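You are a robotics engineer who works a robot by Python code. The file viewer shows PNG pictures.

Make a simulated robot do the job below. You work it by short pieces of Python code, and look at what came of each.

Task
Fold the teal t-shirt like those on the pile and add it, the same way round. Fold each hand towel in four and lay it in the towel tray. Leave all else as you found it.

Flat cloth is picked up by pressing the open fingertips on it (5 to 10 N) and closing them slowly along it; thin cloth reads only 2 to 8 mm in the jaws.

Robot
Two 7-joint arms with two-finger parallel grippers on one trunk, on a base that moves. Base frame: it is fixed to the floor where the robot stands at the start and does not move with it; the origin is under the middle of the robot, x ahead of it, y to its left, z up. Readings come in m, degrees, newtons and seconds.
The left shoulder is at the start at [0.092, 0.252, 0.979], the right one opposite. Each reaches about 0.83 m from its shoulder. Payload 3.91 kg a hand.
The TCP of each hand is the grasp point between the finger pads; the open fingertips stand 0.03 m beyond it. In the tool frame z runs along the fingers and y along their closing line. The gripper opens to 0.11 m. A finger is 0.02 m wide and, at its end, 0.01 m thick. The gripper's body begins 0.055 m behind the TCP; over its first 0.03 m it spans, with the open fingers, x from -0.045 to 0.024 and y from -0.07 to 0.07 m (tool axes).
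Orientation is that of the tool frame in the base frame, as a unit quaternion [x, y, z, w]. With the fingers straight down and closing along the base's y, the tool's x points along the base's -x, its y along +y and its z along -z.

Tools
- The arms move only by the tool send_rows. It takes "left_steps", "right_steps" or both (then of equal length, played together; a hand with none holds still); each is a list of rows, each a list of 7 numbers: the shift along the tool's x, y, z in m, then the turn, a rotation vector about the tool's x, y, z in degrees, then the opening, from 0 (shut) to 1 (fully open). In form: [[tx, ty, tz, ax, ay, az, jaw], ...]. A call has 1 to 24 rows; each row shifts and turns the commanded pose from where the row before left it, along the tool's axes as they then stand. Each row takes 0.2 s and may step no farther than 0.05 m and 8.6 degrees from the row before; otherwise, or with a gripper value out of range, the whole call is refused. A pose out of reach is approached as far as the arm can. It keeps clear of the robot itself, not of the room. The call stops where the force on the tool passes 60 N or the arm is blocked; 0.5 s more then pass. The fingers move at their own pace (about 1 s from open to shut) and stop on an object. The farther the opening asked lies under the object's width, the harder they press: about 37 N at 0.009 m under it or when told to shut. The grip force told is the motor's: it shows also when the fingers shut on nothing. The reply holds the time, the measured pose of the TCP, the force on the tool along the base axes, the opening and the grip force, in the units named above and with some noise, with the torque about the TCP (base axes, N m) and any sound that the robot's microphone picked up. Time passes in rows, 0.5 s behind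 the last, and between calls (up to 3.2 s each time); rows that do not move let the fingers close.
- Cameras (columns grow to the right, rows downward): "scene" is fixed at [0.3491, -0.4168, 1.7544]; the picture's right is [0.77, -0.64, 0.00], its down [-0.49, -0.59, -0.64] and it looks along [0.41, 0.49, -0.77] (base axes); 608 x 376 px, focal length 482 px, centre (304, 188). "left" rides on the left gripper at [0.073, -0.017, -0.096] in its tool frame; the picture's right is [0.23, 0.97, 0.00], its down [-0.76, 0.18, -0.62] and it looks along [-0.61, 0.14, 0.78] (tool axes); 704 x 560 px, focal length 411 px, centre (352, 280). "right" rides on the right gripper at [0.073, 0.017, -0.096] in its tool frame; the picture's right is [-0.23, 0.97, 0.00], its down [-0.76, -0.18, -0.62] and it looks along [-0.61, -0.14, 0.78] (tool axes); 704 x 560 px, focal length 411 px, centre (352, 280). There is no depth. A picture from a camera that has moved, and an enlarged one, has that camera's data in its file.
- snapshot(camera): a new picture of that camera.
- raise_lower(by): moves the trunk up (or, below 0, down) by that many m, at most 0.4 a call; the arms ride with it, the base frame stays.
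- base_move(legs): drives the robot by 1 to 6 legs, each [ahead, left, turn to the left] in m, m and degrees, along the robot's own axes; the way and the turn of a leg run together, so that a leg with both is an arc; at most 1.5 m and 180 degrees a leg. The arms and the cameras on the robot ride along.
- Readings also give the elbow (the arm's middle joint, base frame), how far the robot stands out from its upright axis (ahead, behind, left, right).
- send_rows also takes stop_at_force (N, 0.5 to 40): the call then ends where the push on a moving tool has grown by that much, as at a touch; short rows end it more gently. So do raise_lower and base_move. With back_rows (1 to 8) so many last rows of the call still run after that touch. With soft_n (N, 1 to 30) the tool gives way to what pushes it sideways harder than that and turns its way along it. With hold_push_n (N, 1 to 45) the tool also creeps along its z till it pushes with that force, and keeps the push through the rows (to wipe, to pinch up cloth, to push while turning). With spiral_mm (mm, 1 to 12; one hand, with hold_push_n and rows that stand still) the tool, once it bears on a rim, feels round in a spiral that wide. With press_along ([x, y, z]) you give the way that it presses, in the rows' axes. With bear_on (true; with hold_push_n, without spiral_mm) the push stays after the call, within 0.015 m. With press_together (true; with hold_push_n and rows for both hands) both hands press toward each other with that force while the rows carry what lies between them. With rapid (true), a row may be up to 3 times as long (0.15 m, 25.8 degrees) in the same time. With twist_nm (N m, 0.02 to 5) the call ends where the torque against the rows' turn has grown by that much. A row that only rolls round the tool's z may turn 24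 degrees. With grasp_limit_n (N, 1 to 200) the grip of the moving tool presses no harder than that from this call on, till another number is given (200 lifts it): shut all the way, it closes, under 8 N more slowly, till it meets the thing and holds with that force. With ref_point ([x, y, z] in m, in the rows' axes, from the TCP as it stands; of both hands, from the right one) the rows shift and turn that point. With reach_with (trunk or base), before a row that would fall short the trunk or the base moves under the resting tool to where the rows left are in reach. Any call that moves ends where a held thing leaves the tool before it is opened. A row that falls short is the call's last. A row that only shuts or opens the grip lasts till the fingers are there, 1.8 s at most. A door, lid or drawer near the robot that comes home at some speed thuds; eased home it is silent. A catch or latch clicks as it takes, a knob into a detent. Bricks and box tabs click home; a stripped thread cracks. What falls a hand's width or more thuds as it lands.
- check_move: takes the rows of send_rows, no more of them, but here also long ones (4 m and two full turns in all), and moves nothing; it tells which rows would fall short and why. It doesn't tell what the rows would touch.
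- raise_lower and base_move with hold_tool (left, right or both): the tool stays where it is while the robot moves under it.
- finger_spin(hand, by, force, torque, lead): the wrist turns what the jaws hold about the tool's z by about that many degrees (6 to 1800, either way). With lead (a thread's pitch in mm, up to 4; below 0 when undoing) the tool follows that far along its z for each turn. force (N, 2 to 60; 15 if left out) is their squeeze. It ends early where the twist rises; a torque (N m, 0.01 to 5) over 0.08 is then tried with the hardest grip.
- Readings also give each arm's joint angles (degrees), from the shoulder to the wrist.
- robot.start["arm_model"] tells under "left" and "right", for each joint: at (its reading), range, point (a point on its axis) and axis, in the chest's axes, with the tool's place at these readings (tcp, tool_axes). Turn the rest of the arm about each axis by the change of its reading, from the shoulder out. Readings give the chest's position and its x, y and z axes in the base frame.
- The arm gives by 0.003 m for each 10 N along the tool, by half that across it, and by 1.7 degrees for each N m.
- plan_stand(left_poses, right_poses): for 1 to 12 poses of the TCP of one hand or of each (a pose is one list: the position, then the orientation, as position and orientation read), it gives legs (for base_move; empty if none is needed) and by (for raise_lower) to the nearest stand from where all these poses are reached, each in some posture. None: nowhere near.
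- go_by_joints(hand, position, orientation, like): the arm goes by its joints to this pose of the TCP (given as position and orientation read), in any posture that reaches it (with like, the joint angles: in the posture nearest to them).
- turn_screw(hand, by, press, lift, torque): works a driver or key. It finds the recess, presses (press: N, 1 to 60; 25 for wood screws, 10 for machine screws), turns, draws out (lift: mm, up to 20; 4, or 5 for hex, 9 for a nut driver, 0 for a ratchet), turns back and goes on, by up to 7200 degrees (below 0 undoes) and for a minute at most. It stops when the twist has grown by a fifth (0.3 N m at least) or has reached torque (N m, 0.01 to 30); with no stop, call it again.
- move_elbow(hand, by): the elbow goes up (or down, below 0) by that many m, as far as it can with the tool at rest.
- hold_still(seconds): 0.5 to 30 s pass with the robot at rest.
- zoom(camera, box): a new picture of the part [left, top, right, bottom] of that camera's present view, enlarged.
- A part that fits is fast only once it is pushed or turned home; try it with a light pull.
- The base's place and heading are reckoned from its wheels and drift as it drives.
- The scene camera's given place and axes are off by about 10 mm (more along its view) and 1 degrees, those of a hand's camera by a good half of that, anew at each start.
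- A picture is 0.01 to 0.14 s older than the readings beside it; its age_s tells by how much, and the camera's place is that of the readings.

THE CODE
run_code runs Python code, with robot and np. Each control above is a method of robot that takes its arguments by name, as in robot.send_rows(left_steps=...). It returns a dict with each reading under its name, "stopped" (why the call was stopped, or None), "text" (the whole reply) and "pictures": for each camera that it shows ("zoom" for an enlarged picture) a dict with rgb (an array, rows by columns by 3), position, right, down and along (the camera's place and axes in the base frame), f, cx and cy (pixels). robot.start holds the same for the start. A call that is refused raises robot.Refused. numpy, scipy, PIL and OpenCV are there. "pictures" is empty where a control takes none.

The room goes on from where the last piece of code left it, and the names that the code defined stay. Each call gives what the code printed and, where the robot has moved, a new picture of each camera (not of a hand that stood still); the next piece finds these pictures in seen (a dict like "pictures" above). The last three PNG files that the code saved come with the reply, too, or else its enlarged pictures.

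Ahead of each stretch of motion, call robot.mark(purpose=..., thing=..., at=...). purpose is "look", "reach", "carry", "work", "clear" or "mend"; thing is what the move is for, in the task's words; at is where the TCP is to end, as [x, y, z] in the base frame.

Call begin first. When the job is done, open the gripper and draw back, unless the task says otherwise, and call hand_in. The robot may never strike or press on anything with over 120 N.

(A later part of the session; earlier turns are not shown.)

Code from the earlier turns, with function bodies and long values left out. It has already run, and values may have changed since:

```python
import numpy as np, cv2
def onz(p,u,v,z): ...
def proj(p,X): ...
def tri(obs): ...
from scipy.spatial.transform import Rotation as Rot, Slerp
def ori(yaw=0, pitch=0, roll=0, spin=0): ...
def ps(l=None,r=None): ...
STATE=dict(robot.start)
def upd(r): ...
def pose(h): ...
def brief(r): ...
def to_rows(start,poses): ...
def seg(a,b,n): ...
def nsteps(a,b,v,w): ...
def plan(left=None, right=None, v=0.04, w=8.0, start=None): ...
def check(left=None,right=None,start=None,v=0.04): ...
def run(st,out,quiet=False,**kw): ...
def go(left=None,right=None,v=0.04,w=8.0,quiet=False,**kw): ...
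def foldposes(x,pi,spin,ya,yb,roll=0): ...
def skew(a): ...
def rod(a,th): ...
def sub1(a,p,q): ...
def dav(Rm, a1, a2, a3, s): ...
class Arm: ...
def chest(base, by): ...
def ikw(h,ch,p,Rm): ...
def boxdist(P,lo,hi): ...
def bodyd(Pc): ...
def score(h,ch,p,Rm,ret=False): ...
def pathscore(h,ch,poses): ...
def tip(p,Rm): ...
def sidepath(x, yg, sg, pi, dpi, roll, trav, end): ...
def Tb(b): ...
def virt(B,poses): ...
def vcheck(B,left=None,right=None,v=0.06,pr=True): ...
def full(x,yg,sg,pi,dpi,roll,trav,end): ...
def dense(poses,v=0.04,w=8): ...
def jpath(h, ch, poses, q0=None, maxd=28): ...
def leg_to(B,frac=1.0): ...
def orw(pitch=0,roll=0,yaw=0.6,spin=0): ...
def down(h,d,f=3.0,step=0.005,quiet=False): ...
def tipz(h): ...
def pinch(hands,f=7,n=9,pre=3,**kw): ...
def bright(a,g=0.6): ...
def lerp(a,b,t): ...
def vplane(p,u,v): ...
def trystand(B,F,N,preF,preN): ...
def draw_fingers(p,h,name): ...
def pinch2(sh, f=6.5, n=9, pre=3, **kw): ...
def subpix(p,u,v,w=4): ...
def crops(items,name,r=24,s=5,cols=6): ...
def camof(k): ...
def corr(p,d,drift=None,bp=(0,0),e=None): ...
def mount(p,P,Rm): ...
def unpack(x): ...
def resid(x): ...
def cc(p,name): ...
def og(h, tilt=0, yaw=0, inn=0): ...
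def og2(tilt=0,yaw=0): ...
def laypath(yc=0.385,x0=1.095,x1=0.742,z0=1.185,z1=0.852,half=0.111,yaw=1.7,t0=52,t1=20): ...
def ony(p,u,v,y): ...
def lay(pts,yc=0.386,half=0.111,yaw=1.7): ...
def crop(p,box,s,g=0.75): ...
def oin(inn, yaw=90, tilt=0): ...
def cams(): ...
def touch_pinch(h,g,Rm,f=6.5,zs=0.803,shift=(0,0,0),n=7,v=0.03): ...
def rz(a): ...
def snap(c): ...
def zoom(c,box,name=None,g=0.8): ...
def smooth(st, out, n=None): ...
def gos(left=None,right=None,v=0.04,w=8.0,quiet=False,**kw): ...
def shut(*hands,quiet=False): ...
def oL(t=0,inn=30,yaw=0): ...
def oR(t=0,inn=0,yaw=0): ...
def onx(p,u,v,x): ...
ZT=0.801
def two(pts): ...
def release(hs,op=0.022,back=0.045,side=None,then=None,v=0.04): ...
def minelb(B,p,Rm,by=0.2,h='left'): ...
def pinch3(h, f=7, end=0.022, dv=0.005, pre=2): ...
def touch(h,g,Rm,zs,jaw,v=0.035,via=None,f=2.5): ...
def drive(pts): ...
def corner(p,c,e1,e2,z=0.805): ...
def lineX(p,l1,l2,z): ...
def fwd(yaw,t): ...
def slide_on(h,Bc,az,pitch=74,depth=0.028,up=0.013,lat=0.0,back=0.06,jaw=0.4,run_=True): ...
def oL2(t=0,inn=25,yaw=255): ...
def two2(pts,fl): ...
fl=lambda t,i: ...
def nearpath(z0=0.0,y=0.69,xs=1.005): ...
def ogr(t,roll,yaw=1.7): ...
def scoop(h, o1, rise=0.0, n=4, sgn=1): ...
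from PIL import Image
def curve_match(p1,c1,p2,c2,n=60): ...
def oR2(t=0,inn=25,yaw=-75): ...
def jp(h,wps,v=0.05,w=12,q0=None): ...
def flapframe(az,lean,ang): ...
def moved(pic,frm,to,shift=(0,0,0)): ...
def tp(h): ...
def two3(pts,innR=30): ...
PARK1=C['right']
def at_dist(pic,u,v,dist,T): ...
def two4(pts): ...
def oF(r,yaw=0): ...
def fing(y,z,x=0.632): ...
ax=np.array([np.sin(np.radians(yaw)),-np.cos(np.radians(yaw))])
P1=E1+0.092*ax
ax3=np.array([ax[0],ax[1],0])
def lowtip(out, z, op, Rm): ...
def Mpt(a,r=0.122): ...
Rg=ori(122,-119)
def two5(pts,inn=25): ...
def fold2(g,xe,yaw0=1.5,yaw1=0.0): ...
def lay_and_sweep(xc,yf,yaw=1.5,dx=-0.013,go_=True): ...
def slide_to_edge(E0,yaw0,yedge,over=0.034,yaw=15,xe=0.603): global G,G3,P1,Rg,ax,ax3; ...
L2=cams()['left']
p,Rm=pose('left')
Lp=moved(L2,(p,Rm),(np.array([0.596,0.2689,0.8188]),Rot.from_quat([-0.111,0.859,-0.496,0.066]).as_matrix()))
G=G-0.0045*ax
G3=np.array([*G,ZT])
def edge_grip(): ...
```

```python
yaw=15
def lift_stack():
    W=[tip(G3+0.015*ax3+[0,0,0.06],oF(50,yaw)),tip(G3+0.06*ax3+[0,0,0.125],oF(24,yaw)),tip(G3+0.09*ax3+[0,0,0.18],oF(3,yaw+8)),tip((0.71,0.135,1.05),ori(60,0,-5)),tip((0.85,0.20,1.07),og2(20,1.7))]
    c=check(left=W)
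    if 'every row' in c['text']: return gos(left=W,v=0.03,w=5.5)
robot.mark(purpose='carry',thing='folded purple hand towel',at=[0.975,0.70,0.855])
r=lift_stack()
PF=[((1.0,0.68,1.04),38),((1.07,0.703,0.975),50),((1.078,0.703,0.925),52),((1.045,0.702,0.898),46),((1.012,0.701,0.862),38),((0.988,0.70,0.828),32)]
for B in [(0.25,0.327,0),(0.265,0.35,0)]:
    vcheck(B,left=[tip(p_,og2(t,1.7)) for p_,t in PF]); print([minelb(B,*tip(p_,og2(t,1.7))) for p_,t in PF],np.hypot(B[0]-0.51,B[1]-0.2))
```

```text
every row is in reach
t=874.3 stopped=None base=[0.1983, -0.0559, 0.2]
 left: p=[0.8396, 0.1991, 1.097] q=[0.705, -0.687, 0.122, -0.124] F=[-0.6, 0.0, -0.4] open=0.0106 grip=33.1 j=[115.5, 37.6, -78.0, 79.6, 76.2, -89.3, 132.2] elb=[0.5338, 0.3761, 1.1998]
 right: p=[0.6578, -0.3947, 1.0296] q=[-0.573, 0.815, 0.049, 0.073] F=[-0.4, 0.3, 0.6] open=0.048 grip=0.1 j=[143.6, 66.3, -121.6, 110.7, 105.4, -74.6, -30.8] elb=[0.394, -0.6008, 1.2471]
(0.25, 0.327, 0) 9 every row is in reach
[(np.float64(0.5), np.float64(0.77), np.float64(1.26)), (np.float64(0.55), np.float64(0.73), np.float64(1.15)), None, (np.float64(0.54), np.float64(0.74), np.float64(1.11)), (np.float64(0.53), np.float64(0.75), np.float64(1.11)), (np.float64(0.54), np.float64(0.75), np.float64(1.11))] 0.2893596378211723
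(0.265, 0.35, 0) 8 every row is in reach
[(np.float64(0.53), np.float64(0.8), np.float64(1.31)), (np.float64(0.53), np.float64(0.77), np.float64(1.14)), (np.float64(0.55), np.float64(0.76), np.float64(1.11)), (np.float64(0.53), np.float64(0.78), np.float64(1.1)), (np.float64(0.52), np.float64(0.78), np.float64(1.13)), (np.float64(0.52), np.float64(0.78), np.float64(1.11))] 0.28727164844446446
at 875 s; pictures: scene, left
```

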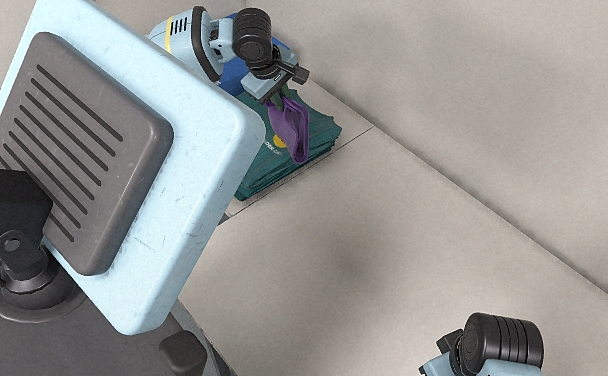

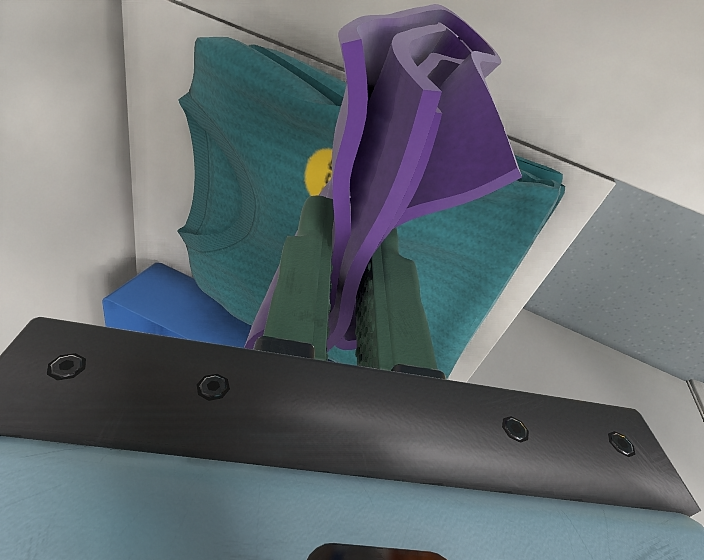

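```python
r=upd(robot.move_elbow(hand='left',by=0.09)); brief(r)
r=drive([(0.203,0.26,0),(0.247,0.328,0)])
if not r['stopped']:
    W=[tip(p_,og2(t,1.7)) for p_,t in PF]
    c=check(left=W)
    if 'every row' in c['text']:
        r=gos(left=W[:2],v=0.028,w=5)
        Z1=zoom('scene',(140,0,320,135),'z1.png',g=0.6)
```

```text
t=876.4 stopped=None base=[0.1983, -0.0559, 0.2]
 left: p=[0.8398, 0.1993, 1.0973] q=[0.706, -0.687, 0.122, -0.125] F=[-0.5, -0.4, -0.6] open=0.0106 grip=33.7 j=[138.5, 35.2, -115.7, 79.5, 99.0, -69.6, 133.1] elb=[0.517, 0.3671, 1.2931]
 right: p=[0.6577, -0.3946, 1.0297] q=[-0.573, 0.815, 0.049, 0.073] F=[-0.3, 0.5, 0.6] open=0.048 grip=0.1 j=[143.5, 66.4, -121.3, 110.8, 105.4, -74.8, -30.7] elb=[0.3941, -0.602, 1.2461]
t=881.1 stopped=None base=[0.2495, 0.3336, -0.6]
 left: p=[0.8932, 0.5815, 1.097] q=[0.702, -0.691, 0.122, -0.124] F=[-0.2, -0.2, -0.3] open=0.0106 grip=34.1 j=[138.5, 35.3, -115.6, 79.5, 98.9, -69.7, 133.2] elb=[0.5719, 0.7521, 1.2921]
 right: p=[0.7046, -0.0107, 1.0296] q=[-0.568, 0.819, 0.049, 0.072] F=[-0.2, 0.6, 0.6] open=0.048 grip=0.1 j=[143.5, 66.4, -121.3, 110.8, 105.4, -74.8, -30.7] elb=[0.4382, -0.215, 1.2457]
every row is in reach
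t=884.6 stopped=None base=[0.2496, 0.3338, -0.6]
 left: p=[1.0463, 0.7017, 0.9949] q=[0.651, -0.631, 0.294, -0.302] F=[-0.2, -0.4, -0.7] open=0.0106 grip=33.6 j=[117.1, 32.9, -116.0, 48.9, 84.0, -28.4, 122.2] elb=[0.6031, 0.7401, 1.187]
 right: p=[0.7043, -0.0112, 1.0298] q=[-0.568, 0.818, 0.049, 0.073] F=[-0.4, 0.4, 0.6] open=0.048 grip=0.1 j=[143.7, 66.4, -121.2, 110.8, 105.5, -75.0, -30.7] elb=[0.4382, -0.2151, 1.2451]
at 885 s; pictures: scene, right, left, z1.png
```

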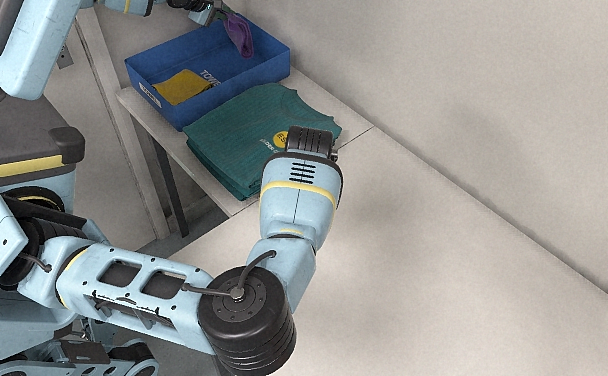

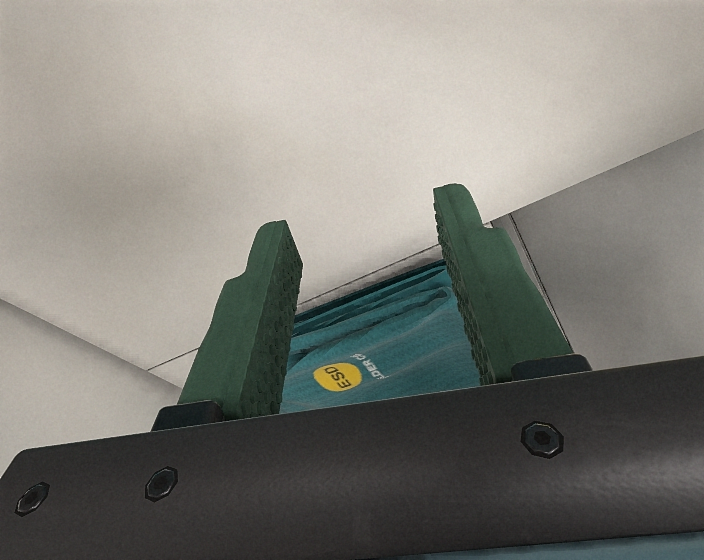

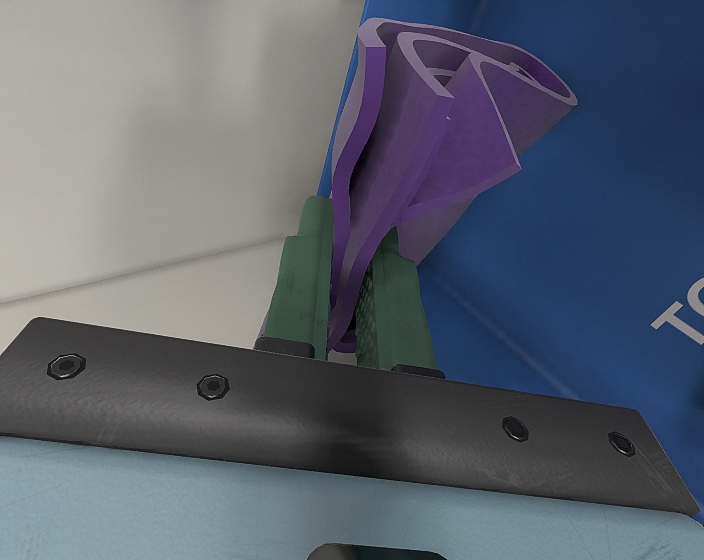

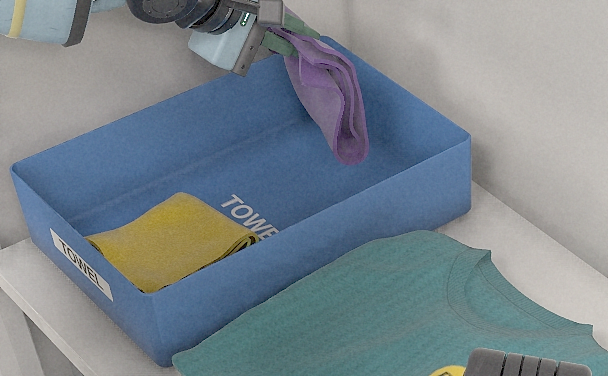

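```python
L1=cams()['left']
for y in (0.635,0.645,0.655): print(ony(L1,570,98,y))
print(tri([(L1,572,100),(Z1,345,163)]))
print('far wall floor',onz(L1,485,5,0.807),onz(L1,420,262,0.807),'rim',onz(L1,358,10,0.895),onz(L1,318,195,0.895))
```

```text
[1.016 0.635 0.981]
[1.044 0.645 0.907]
[1.072 0.655 0.833]
(array([1.038, 0.653, 0.881]), [array([26.4, 25.1]), array([12.1, -5.7])])
far wall floor [1.161 0.632 0.807] [1.126 0.815 0.807] rim [1.178 0.65  0.895] [1.176 0.764 0.895]
at 885 s; pictures: none, as the robot has not moved
```

```python
PF2=[((1.098,0.703,0.955),58),((1.098,0.703,0.928),58),((1.066,0.702,0.903),51),((1.03,0.701,0.865),41),((1.003,0.70,0.83),33)]
W=[tip(p_,og2(t,1.7)) for p_,t in PF2]
c=check(left=W)
if 'every row' in c['text']:
    robot.mark(purpose='carry',thing='folded purple hand towel',at=[float(x) for x in W[-1][0]])
    r=gos(left=W,v=0.016,w=4)
    Z1=zoom('scene',(140,0,320,135),'z1.png',g=0.6)
```

```text
every row is in reach
t=890.3 stopped=None base=[0.2496, 0.3337, -0.6]
 left: p=[0.9878, 0.7004, 0.8551] q=[0.686, -0.669, 0.199, -0.205] F=[0.0, -0.3, 0.4] open=0.0106 grip=33.2 j=[105.5, 32.3, -113.6, 47.1, 90.5, -34.8, 114.7] elb=[0.6009, 0.7359, 1.1311]
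 right: p=[0.7042, -0.0112, 1.0296] q=[-0.568, 0.818, 0.049, 0.073] F=[-0.3, 0.4, 0.6] open=0.048 grip=0.0 j=[143.4, 66.3, -121.3, 110.8, 105.4, -74.8, -30.7] elb=[0.438, -0.2148, 1.246]
at 890 s; pictures: scene, left, z1.png
```

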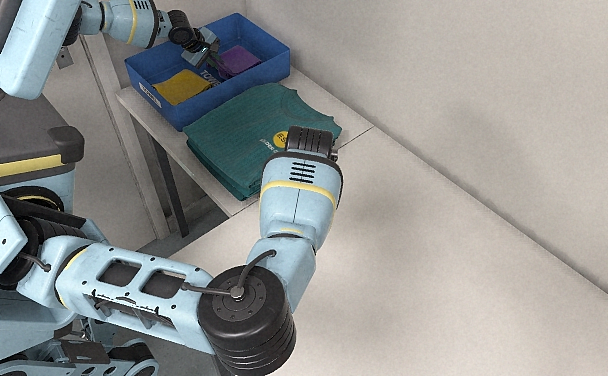

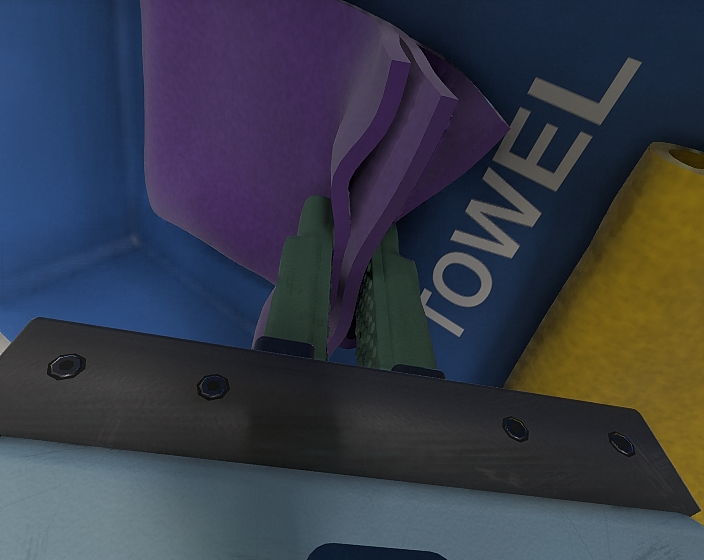

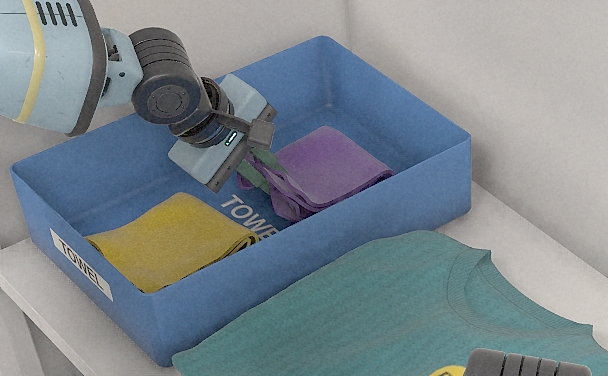

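```python
then=[(*tip((0.955,0.675,0.93),og2(30,1.7)),0.5),(*tip((0.97,0.65,0.985),og2(30,1.7)),0.6)]
robot.mark(purpose='clear',thing='purple hand towel',at=[float(x) for x in then[-1][0]])
r=release(['left'],op=0.034,back=0.052,side={'left':[-0.016,0,-0.006]},then={'left':then},v=0.025)
Z1=zoom('scene',(140,10,320,135),'z1.png',g=0.6); ZL=zoom('left',(130,20,520,330),'z2.png',g=0.5)
```

```text
every row is in reach
t=893.7 stopped=None base=[0.2496, 0.3338, -0.6]
 left: p=[0.9542, 0.6488, 1.0106] q=[0.694, -0.671, 0.181, -0.187] F=[0.0, 0.0, 0.0] open=0.066 grip=0.1 j=[127.7, 37.8, -118.7, 71.1, 88.8, -51.4, 129.6] elb=[0.582, 0.7651, 1.2391]
 right: p=[0.7042, -0.0107, 1.0302] q=[-0.568, 0.818, 0.049, 0.073] F=[-0.4, 0.6, 0.4] open=0.048 grip=0.1 j=[143.4, 66.3, -121.3, 110.8, 105.4, -74.7, -30.7] elb=[0.438, -0.2148, 1.246]
at 894 s; pictures: scene, left, z1.png, z2.png
```

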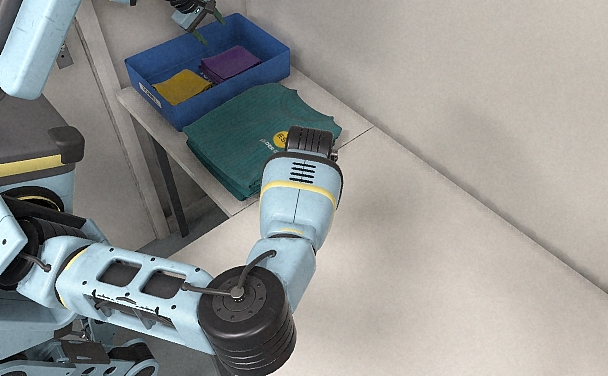

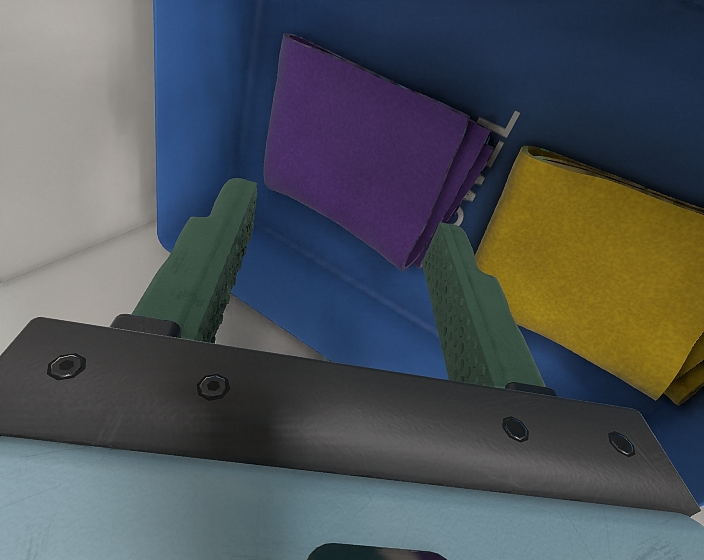

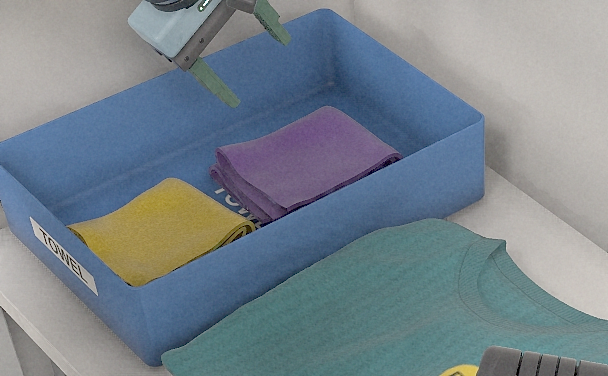

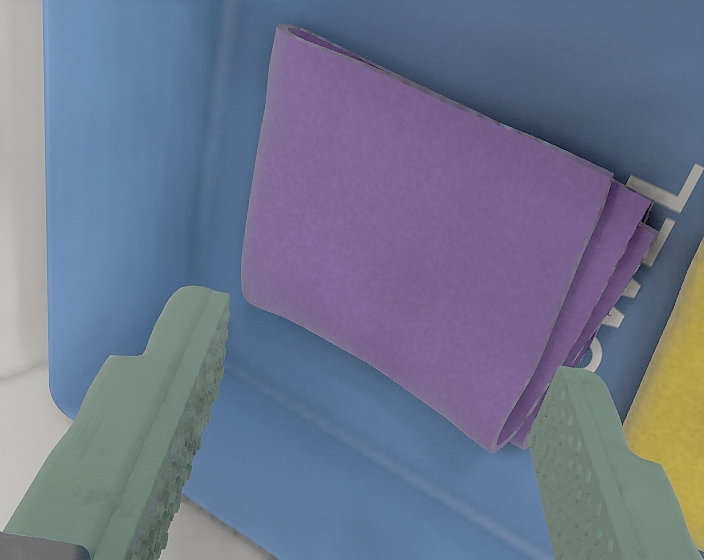

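```python
robot.mark(purpose='reach',thing='orange hand towel',at=[0.63,-0.52,0.84])
r=drive([(0.203,0.26,0),(0.2,-0.05,0)])
if not r['stopped']:
    Wl=[tip((0.78,0.18,1.03),ori(20,0,-10)),tip((0.69,0.13,1.0),ori(-70,55))]
    Wr=[tip((0.655,-0.46,0.99),ori(40,5)),tip((0.635,-0.54,0.96),ori(10,0))]
    c=check(left=Wl,right=Wr)
    if 'every row' in c['text']:
        r=gos(left=[Wl[0]+(0.5,),Wl[1]+(0.42,)],right=[Wr[0]+(0.5,),Wr[1]+(0.5,)],v=0.033,w=5.6)
```

```text
t=897.8 stopped=None base=[0.1997, -0.057, -0.6]
 left: p=[0.9022, 0.2615, 1.0109] q=[0.696, -0.669, 0.18, -0.188] F=[-0.4, -0.3, 0.1] open=0.066 grip=0.1 j=[127.6, 37.7, -118.7, 70.9, 88.9, -51.4, 129.5] elb=[0.529, 0.3769, 1.2378]
 right: p=[0.6548, -0.3994, 1.0293] q=[-0.57, 0.817, 0.05, 0.073] F=[-0.4, 0.4, 0.5] open=0.048 grip=0.0 j=[143.4, 66.3, -121.3, 110.7, 105.4, -74.7, -30.7] elb=[0.3899, -0.6039, 1.2461]
every row is in reach
t=908.2 stopped=None base=[0.1998, -0.0567, -0.6]
 left: p=[0.6813, 0.1541, 1.0172] q=[0.51, 0.727, -0.263, 0.379] F=[0.0, -0.3, 0.3] open=0.048 grip=0.0 j=[109.8, 70.7, -95.5, 116.1, 119.9, -35.5, -43.6] elb=[0.3951, 0.4989, 1.1661]
 right: p=[0.6349, -0.5387, 0.9902] q=[-0.085, 0.996, 0.0, 0.001] F=[-0.3, 0.4, 0.6] open=0.0539 grip=0.1 j=[142.3, 77.4, -123.8, 102.4, 95.1, -84.0, 12.6] elb=[0.3409, -0.628, 1.2089]
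at 908 s; pictures: scene, right, left
```

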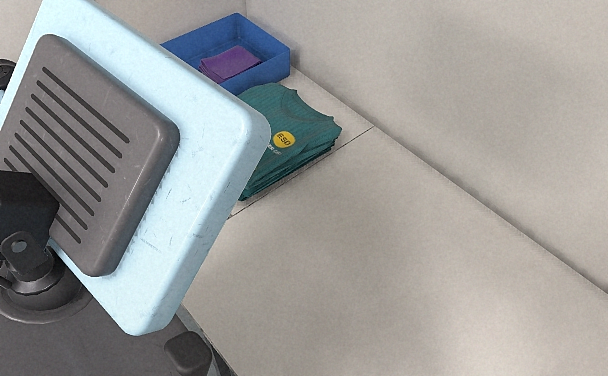

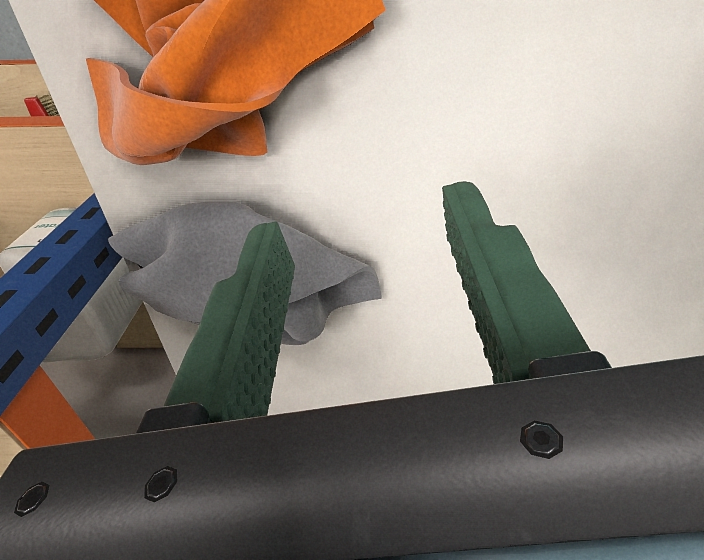

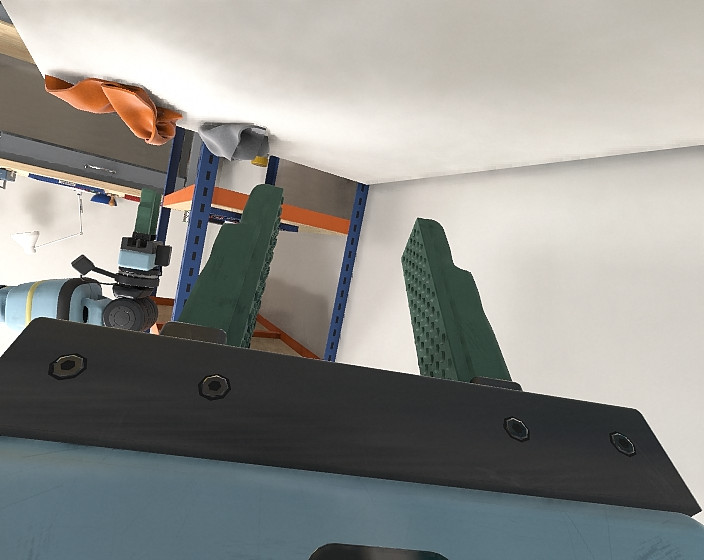

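```python
R1=snap('right'); L1=snap('left'); ZR=zoom('right',(70,0,400,190),'z1.png',g=0.8); ZL=zoom('left',(30,50,200,170),'z2.png',g=0.8)
Image.fromarray(PARK1['rgb'][:330,:330]).resize((880,880),Image.LANCZOS).save('z3.png')
for uv,z in [((385,10),0.815),((373,27),0.805),((266,154),0.805),((87,58),0.83),((186,146),0.805),((262,112),0.81)]: print(uv,onz(R1,*uv,z))
```

```text
(385, 10) [ 0.587 -0.523  0.815]
(373, 27) [ 0.596 -0.529  0.805]
(266, 154) [ 0.667 -0.605  0.805]
(87, 58) [ 0.597 -0.687  0.83 ]
(186, 146) [ 0.658 -0.659  0.805]
(262, 112) [ 0.637 -0.601  0.81 ]
at 908 s; pictures: z1.png, z2.png, z3.png
```

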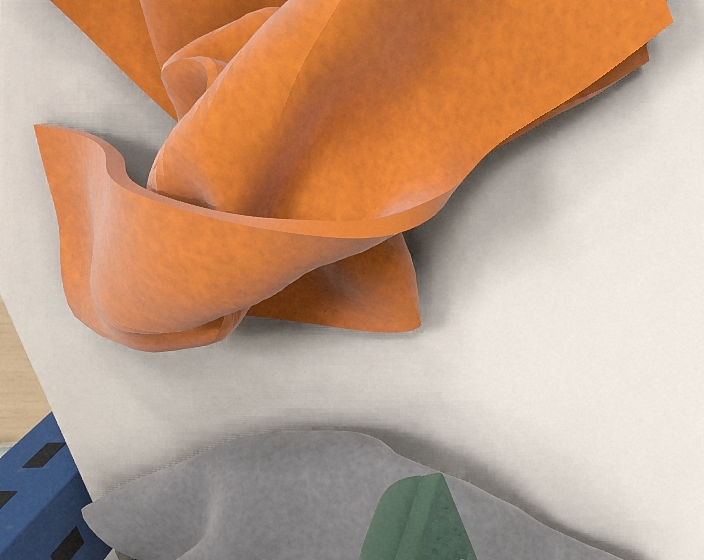

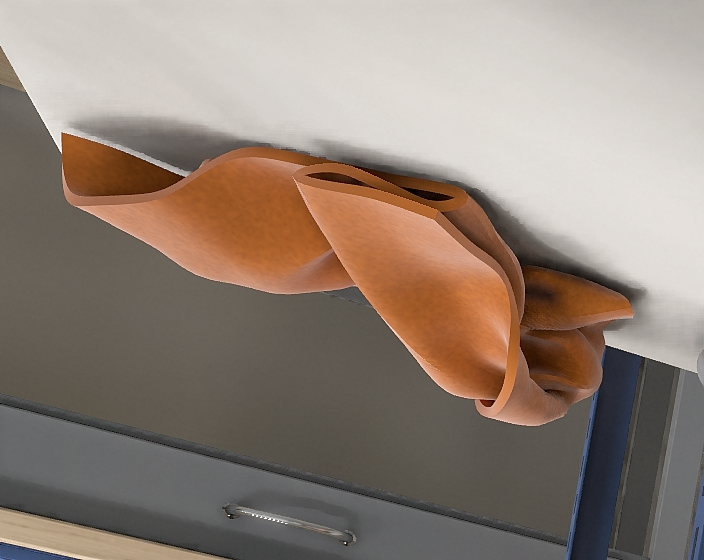

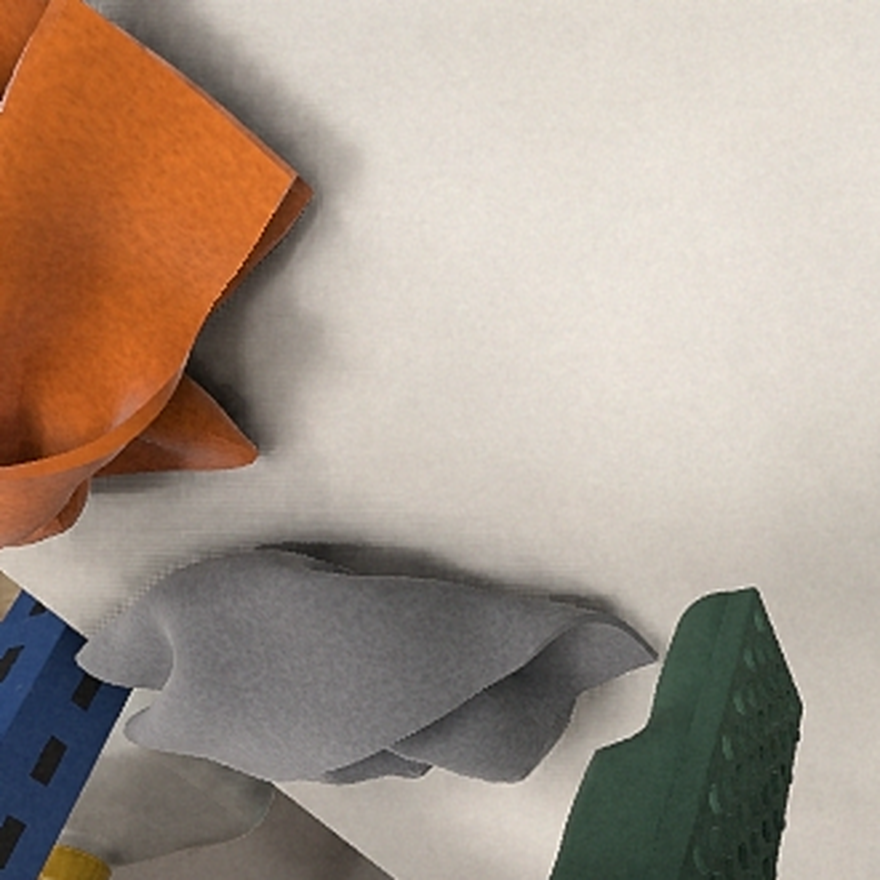

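```python
curve_match(ZL,[(440,213),(480,250),(510,290),(517,330),(512,375),(498,410),(485,412),(478,403)],ZR,[(672,20),(580,88),(490,155),(440,205),(400,227),(330,228),(250,220),(180,208),(130,185),(112,150),(80,130),(36,125)],n=300)
print(tri([(ZL,440,213),(ZR,672,20)]),tri([(ZL,632,317),(ZR,421,328)]))
print(onz(PARK1,111,66,0.815),onz(PARK1,96,172,0.808))
print([onz(R1,*uv,ZT) for uv in [(10,0),(95,193),(183,400)]])
```

```text
(440, 213) [ 0.592 -0.529  0.805] 0.5 (646, 39)
(480, 250) [ 0.607 -0.557  0.808] 0.2 (547, 113)
(510, 290) [ 0.62  -0.58   0.814] 0.3 (470, 175)
(517, 330) [ 0.625 -0.658  0.813] 0.0 (206, 213)
(512, 375) [ 0.625 -0.605  0.844] 7.0 (364, 228)
(498, 410) [ 0.621 -0.606  0.861] 12.3 (339, 228)
(485, 412) [ 0.618 -0.614  0.862] 0.0 (305, 225)
(478, 403) [ 0.615 -0.58   0.865] 0.0 (438, 206)
(array([ 0.59 , -0.522,  0.807]), [array([-6.1, -2.6]), array([-0.4,  9.9])]) (array([ 0.669, -0.605,  0.804]), [array([-3.2, -2.4]), array([0.4, 5.1])])
[ 0.602 -0.508  0.815] [ 0.682 -0.588  0.808]
[array([ 0.57 , -0.734,  0.801]), array([ 0.69 , -0.741,  0.801]), array([ 0.95 , -0.758,  0.801])]
at 908 s; pictures: none, as the robot has not moved
```

```python
Co=onz(R1,87,58,0.853); print(Co)
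def cornerframe(es,el,ang=45):
    es=np.array(es,float); es/=np.linalg.norm(es); el=np.array(el,float); el-=es*(el@es); el/=np.linalg.norm(el)
    c_,s_=np.cos(np.radians(ang)),np.sin(np.radians(ang)); z=c_*es+s_*el; x=s_*es-c_*el
    return np.c_[x,np.cross(z,x),z]
Rg=cornerframe((0.15,1,0.05),(0.72,-0.1,-0.69),48); print(Rg)
pre=tip(Co-0.045*Rg[:,2]+[0,0,0.015],Rg); fin=tip(Co+0.035*Rg[:,2],Rg)
c=check(right=[pre,fin,tip(Co+[0.02,0.05,0.12],ori(10,25)),tip((0.68,-0.35,1.15),ori(50,5))])
jp('right',[pre,fin],q0=np.array(STATE['right_joint angles']))
```

```text
[ 0.594 -0.673  0.853]
[[-0.373  0.675  0.636]
 [ 0.784 -0.138  0.606]
 [ 0.497  0.725 -0.478]]
right hand would fall short: row 9, 10, 11, 12 (row 9: joint 3, 5 at its end (1 is at the shoulder); short by 0.025 m and 7.0 degrees; another posture of the arm reaches the last pose; with reach_with the robot looks for a place from which the rows are in reach)
score -1.0
[-13. 157. -20. 102.  -9.  37. 147.] [ 0.45 -0.45  1.41  0.63 -0.54  1.18]
[-17. 157. -28.  99.  12.  42. 134.] [ 0.46 -0.46  1.4   0.62 -0.58  1.17]
[-23. 159. -37.  94.  35.  51. 121.] [ 0.48 -0.45  1.37  0.61 -0.63  1.15]
[-32. 159. -46.  90.  51.  64. 116.] [ 0.5  -0.45  1.34  0.59 -0.67  1.14]
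[-41. 158. -53.  85.  64.  78. 116.] [ 0.52 -0.46  1.3   0.56 -0.71  1.12]
[-57. 158. -65.  80.  84.  99. 118.] [ 0.54 -0.46  1.22  0.54 -0.74  1.09]
[-73. 156. -75.  75. 106. 118. 128.] [ 0.54 -0.47  1.14  0.51 -0.77  1.07]
[-72. 149. -68.  70. 106. 117. 137.] [ 0.52 -0.51  1.15  0.48 -0.8   1.05]
[-72. 141. -61.  65. 106. 115. 146.] [ 0.49 -0.54  1.15  0.45 -0.82  1.02]
[-72. 134. -53.  60. 106. 113. 155.] [ 0.46 -0.57  1.14  0.43 -0.83  0.99]
[-73. 138. -49.  62. 106. 109. 154.] [ 0.47 -0.55  1.14  0.45 -0.81  0.97]
[-77. 142. -47.  62. 111. 106. 155.] [ 0.49 -0.53  1.12  0.48 -0.79  0.94]
at 908 s; pictures: scene
```

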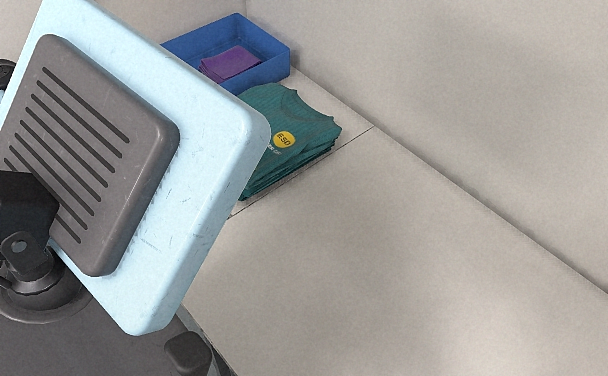

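```python
cur=pose('right')
for B in [(0.2,-0.22,0),(0.2,-0.30,0),(0.16,-0.28,0)]:
    vcheck(B,right=[cur,pre,fin,tip(Co+[0.02,0.05,0.12],ori(10,25)),tip((0.68,-0.45,1.2),ori(50,5))])
    sc,Q,EW=jpath('right',chest(B,0.2),[pre,fin]); print(sc,np.round(Q),EW)
```

```text
(0.2, -0.22, 0) 22 right hand would fall short: row 11, 12 (row 11: joint 3, 5 at its end (1 is at the shoulder); short by 0.026 m and 0.0 degrees; another posture of the arm reaches the last pose; with reach_with the robot looks for a place from which the rows are in reach)
0.12476049981076338 [[-25.  53.  41. 104. 122. -57.  48.]
 [-14.  61.  17. 101. 127. -41.  43.]] [[ 0.132 -0.749  1.036  0.426 -0.834  0.995]
 [ 0.184 -0.768  1.039  0.476 -0.785  0.941]]
(0.2, -0.3, 0) 23 right hand would fall short: row 12, 13 (row 12: joint 3, 5 at its end (1 is at the shoulder); short by 0.035 m and 0.0 degrees; another posture of the arm reaches the last pose; with reach_with the robot looks for a place from which the rows are in reach)
0.0848020640772334 [[ -25.   49.   36.  119.  -69.   48. -120.]
 [ -11.   60.   10.  113.  -70.   30. -120.]] [[ 0.119 -0.816  1.024  0.426 -0.834  0.995]
 [ 0.185 -0.842  1.027  0.476 -0.785  0.941]]
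(0.16, -0.28, 0) 23 right hand would fall short: row 11, 12, 13 (row 11: joint 3, 5 at its end (1 is at the shoulder); short by 0.009 m and 0.0 degrees; another posture of the arm reaches the last pose; with reach_with the robot looks for a place from which the rows are in reach)
0.11076763083708348 [[ -19.   57.   31.  111.  -64.   46. -122.]
 [   1.   60.    3.  105.  -68.   35. -121.]] [[ 0.12  -0.819  1.034  0.426 -0.834  0.995]
 [ 0.179 -0.822  1.016  0.476 -0.785  0.941]]
at 908 s; pictures: scene
```

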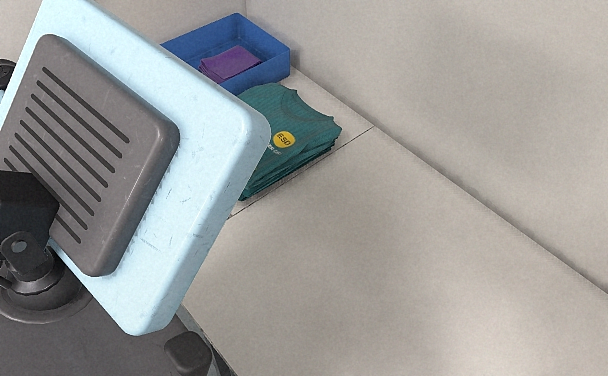

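```python
import inspect
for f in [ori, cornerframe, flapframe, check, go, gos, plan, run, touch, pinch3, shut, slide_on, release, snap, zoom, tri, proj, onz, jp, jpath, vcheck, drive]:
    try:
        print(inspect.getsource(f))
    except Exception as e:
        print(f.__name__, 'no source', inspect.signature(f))
```

```text
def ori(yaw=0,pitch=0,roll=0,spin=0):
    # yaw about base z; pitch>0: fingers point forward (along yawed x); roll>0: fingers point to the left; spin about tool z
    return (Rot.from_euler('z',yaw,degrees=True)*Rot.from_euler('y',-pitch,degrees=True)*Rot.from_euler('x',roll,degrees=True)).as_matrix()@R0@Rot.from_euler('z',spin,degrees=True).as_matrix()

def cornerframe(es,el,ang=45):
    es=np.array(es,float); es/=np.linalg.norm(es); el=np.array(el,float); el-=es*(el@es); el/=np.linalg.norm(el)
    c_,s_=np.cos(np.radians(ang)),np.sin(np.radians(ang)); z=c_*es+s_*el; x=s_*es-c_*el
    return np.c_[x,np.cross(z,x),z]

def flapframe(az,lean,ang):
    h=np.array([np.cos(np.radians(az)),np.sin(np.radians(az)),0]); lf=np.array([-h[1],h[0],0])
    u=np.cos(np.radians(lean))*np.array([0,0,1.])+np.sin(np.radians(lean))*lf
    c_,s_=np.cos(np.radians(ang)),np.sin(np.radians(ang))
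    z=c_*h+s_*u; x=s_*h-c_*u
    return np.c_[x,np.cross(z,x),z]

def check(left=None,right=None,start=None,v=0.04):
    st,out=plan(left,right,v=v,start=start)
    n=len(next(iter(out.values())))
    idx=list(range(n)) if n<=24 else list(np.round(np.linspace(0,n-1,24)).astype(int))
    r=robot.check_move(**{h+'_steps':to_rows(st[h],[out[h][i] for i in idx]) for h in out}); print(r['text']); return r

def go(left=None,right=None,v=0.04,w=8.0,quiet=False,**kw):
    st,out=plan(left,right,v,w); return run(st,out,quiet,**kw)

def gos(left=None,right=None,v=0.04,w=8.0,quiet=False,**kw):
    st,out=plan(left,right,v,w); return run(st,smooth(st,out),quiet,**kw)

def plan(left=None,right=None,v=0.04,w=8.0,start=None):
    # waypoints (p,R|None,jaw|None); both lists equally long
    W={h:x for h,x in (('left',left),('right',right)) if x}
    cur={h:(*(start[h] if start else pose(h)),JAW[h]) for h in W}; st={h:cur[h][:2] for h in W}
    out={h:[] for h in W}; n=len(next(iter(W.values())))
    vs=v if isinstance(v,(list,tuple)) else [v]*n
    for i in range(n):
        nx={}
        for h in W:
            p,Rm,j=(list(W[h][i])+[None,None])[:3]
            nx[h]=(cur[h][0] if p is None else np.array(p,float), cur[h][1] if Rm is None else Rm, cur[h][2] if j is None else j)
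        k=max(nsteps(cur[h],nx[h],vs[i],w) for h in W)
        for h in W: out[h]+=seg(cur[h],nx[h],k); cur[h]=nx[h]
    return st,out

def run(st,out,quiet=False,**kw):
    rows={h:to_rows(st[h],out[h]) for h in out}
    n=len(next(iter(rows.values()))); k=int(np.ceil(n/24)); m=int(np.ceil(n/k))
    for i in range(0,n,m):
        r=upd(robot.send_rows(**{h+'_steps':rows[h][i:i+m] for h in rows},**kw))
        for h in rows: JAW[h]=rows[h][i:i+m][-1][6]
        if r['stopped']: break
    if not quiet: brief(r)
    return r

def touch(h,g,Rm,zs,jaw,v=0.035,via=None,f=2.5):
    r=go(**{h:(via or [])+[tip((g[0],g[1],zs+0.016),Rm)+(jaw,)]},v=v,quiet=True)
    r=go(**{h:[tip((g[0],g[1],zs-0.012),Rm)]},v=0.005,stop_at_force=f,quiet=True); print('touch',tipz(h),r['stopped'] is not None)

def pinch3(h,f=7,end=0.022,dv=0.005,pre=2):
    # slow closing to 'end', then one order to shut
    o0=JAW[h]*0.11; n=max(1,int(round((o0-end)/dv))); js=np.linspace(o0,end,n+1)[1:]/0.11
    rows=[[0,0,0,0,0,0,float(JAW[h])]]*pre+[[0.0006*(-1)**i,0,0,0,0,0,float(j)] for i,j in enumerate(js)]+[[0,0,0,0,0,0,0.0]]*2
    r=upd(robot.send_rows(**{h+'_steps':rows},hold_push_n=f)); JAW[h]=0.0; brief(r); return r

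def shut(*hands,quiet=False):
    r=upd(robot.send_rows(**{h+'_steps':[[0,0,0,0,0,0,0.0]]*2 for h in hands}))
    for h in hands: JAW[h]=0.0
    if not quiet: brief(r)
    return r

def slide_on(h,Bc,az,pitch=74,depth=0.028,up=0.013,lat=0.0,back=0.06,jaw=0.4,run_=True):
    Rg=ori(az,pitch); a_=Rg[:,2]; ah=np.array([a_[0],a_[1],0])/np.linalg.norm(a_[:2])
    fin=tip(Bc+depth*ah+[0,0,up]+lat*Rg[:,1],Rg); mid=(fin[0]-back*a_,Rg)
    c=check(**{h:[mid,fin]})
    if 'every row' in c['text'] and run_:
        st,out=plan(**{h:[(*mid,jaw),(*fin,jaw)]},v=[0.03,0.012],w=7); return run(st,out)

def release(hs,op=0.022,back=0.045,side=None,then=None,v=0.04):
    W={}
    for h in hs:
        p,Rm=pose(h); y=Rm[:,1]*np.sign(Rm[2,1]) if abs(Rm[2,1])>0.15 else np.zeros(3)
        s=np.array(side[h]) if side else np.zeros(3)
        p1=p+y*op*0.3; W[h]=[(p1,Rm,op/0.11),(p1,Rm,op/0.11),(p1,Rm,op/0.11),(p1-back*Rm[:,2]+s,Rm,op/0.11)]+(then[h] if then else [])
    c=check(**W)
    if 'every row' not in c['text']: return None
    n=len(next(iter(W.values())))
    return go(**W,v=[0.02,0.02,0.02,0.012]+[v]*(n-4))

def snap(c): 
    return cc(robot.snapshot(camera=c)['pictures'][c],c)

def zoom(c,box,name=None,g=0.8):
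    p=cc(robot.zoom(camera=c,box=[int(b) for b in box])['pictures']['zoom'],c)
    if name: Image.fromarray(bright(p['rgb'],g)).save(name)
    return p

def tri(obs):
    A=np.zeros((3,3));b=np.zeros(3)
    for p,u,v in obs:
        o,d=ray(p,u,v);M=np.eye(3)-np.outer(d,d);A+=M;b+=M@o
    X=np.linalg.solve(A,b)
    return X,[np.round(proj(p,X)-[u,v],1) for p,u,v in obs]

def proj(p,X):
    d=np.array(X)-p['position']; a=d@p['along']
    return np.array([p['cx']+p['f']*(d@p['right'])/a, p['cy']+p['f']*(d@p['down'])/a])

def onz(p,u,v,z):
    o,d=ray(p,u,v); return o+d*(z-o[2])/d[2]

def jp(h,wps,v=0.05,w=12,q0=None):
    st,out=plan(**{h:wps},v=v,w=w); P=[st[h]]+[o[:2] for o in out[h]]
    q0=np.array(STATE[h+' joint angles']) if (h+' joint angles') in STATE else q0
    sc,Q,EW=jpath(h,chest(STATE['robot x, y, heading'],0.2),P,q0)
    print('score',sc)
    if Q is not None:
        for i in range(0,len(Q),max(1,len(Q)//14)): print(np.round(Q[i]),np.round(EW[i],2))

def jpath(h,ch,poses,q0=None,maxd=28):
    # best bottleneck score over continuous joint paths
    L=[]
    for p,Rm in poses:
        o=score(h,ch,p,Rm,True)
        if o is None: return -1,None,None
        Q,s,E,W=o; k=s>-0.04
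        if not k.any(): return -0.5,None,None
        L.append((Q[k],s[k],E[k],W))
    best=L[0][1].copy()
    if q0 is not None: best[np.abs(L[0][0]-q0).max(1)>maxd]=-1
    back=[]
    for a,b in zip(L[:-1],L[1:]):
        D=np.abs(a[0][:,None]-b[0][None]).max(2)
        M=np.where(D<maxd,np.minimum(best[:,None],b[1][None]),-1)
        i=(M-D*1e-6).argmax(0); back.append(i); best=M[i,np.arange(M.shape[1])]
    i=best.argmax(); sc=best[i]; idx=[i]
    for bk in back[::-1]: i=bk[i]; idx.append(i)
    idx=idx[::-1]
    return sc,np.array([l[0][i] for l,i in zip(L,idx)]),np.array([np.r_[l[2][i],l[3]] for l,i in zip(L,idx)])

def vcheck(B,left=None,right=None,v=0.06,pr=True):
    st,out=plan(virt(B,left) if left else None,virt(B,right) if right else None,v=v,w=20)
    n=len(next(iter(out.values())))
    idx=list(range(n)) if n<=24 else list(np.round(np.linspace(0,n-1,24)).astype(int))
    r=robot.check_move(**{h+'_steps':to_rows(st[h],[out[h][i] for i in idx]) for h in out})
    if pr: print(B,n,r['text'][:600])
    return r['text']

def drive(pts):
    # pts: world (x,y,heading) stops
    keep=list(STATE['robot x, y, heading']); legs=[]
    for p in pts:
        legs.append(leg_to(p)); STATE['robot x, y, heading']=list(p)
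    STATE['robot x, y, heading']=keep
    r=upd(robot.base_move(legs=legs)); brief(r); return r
at 908 s; pictures: none, as the robot has not moved
```

```python
S=snap('scene'); Rr=snap('right'); Lf=snap('left')
Image.fromarray(bright(Rr['rgb'],0.8)).save('r.png')
Image.fromarray(bright(S['rgb'],0.8)).resize((1216,752)).save('s.png')
a=proj(S,(0.6,-0.6,0.83)); print(a)
zs=zoom('scene',(a[0]-70,a[1]-80,a[0]+110,a[1]+40),'zs.png')
print(pose('right'),pose('left'),STATE.keys())
```

```text
[497.966 578.135]
Traceback (most recent call last):
  File "code275", line 5, in <module>
    zs=zoom('scene',(a[0]-70,a[1]-80,a[0]+110,a[1]+40),'zs.png')
  File "code73", line 5, in zoom
    p=cc(robot.zoom(camera=c,box=[int(b) for b in box])['pictures']['zoom'],c)
         ~~~~~~~~~~^^^^^^^^^^^^^^^^^^^^^^^^^^^^^^^^^^^^
Refused: 498 is not a number from 0 to 376
at 908 s; pictures: r.png, s.png
```

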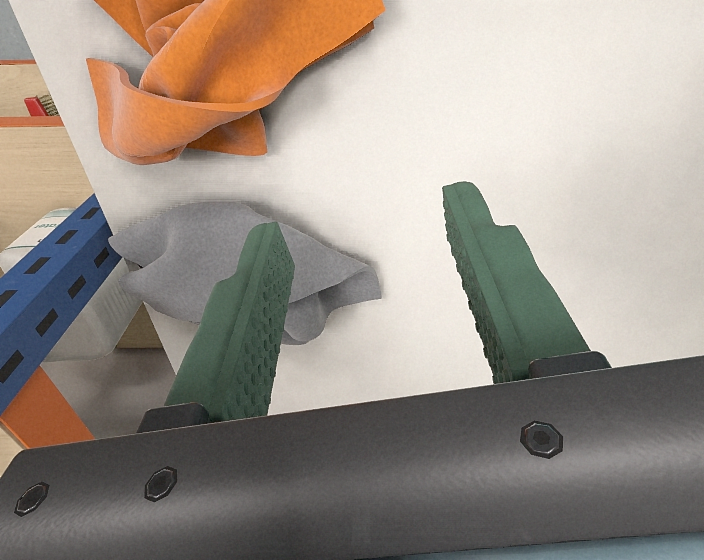

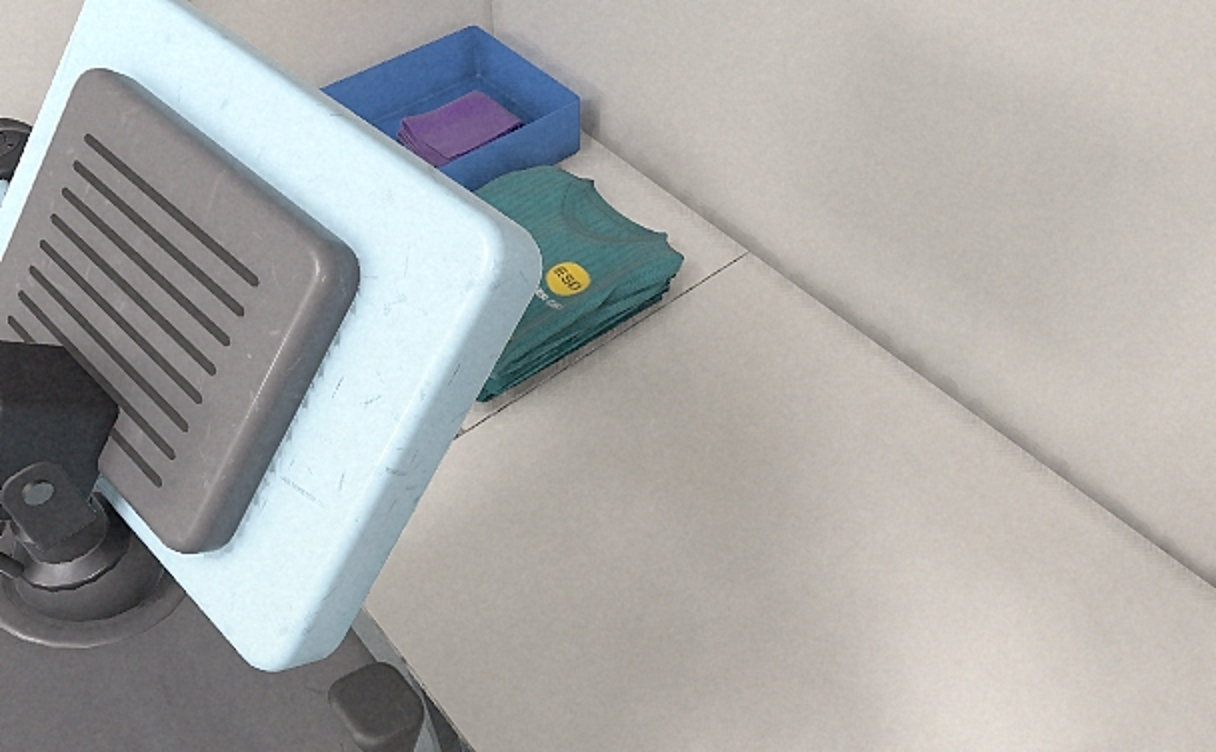

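```python
z1=zoom('right',(60,0,400,180),'z1.png')
z2=zoom('right',(90,170,400,370),'z2.png')
print(pose('right'),pose('left'),STATE.keys())
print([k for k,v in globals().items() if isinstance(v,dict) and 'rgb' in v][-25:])
Image.fromarray(bright(Lf['rgb'],0.8)).save('l.png')
```

```text
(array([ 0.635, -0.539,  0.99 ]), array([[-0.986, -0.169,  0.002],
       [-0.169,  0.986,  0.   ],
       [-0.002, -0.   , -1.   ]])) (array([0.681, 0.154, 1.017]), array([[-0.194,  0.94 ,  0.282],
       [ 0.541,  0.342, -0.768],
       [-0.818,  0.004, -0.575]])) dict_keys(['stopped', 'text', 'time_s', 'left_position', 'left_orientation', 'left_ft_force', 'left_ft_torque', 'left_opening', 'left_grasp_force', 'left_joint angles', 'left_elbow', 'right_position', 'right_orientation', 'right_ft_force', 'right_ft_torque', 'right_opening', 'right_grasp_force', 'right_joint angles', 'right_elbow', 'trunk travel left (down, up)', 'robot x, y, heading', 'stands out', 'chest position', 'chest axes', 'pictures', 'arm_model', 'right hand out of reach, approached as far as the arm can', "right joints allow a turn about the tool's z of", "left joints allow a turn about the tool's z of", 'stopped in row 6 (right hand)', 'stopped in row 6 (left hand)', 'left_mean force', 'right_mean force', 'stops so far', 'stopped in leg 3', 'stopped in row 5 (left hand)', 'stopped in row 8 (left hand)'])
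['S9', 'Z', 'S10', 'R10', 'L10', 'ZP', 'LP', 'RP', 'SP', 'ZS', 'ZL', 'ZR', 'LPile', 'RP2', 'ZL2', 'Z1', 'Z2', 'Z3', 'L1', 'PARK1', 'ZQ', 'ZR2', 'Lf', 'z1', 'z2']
at 908 s; pictures: z1.png, z2.png, l.png
```

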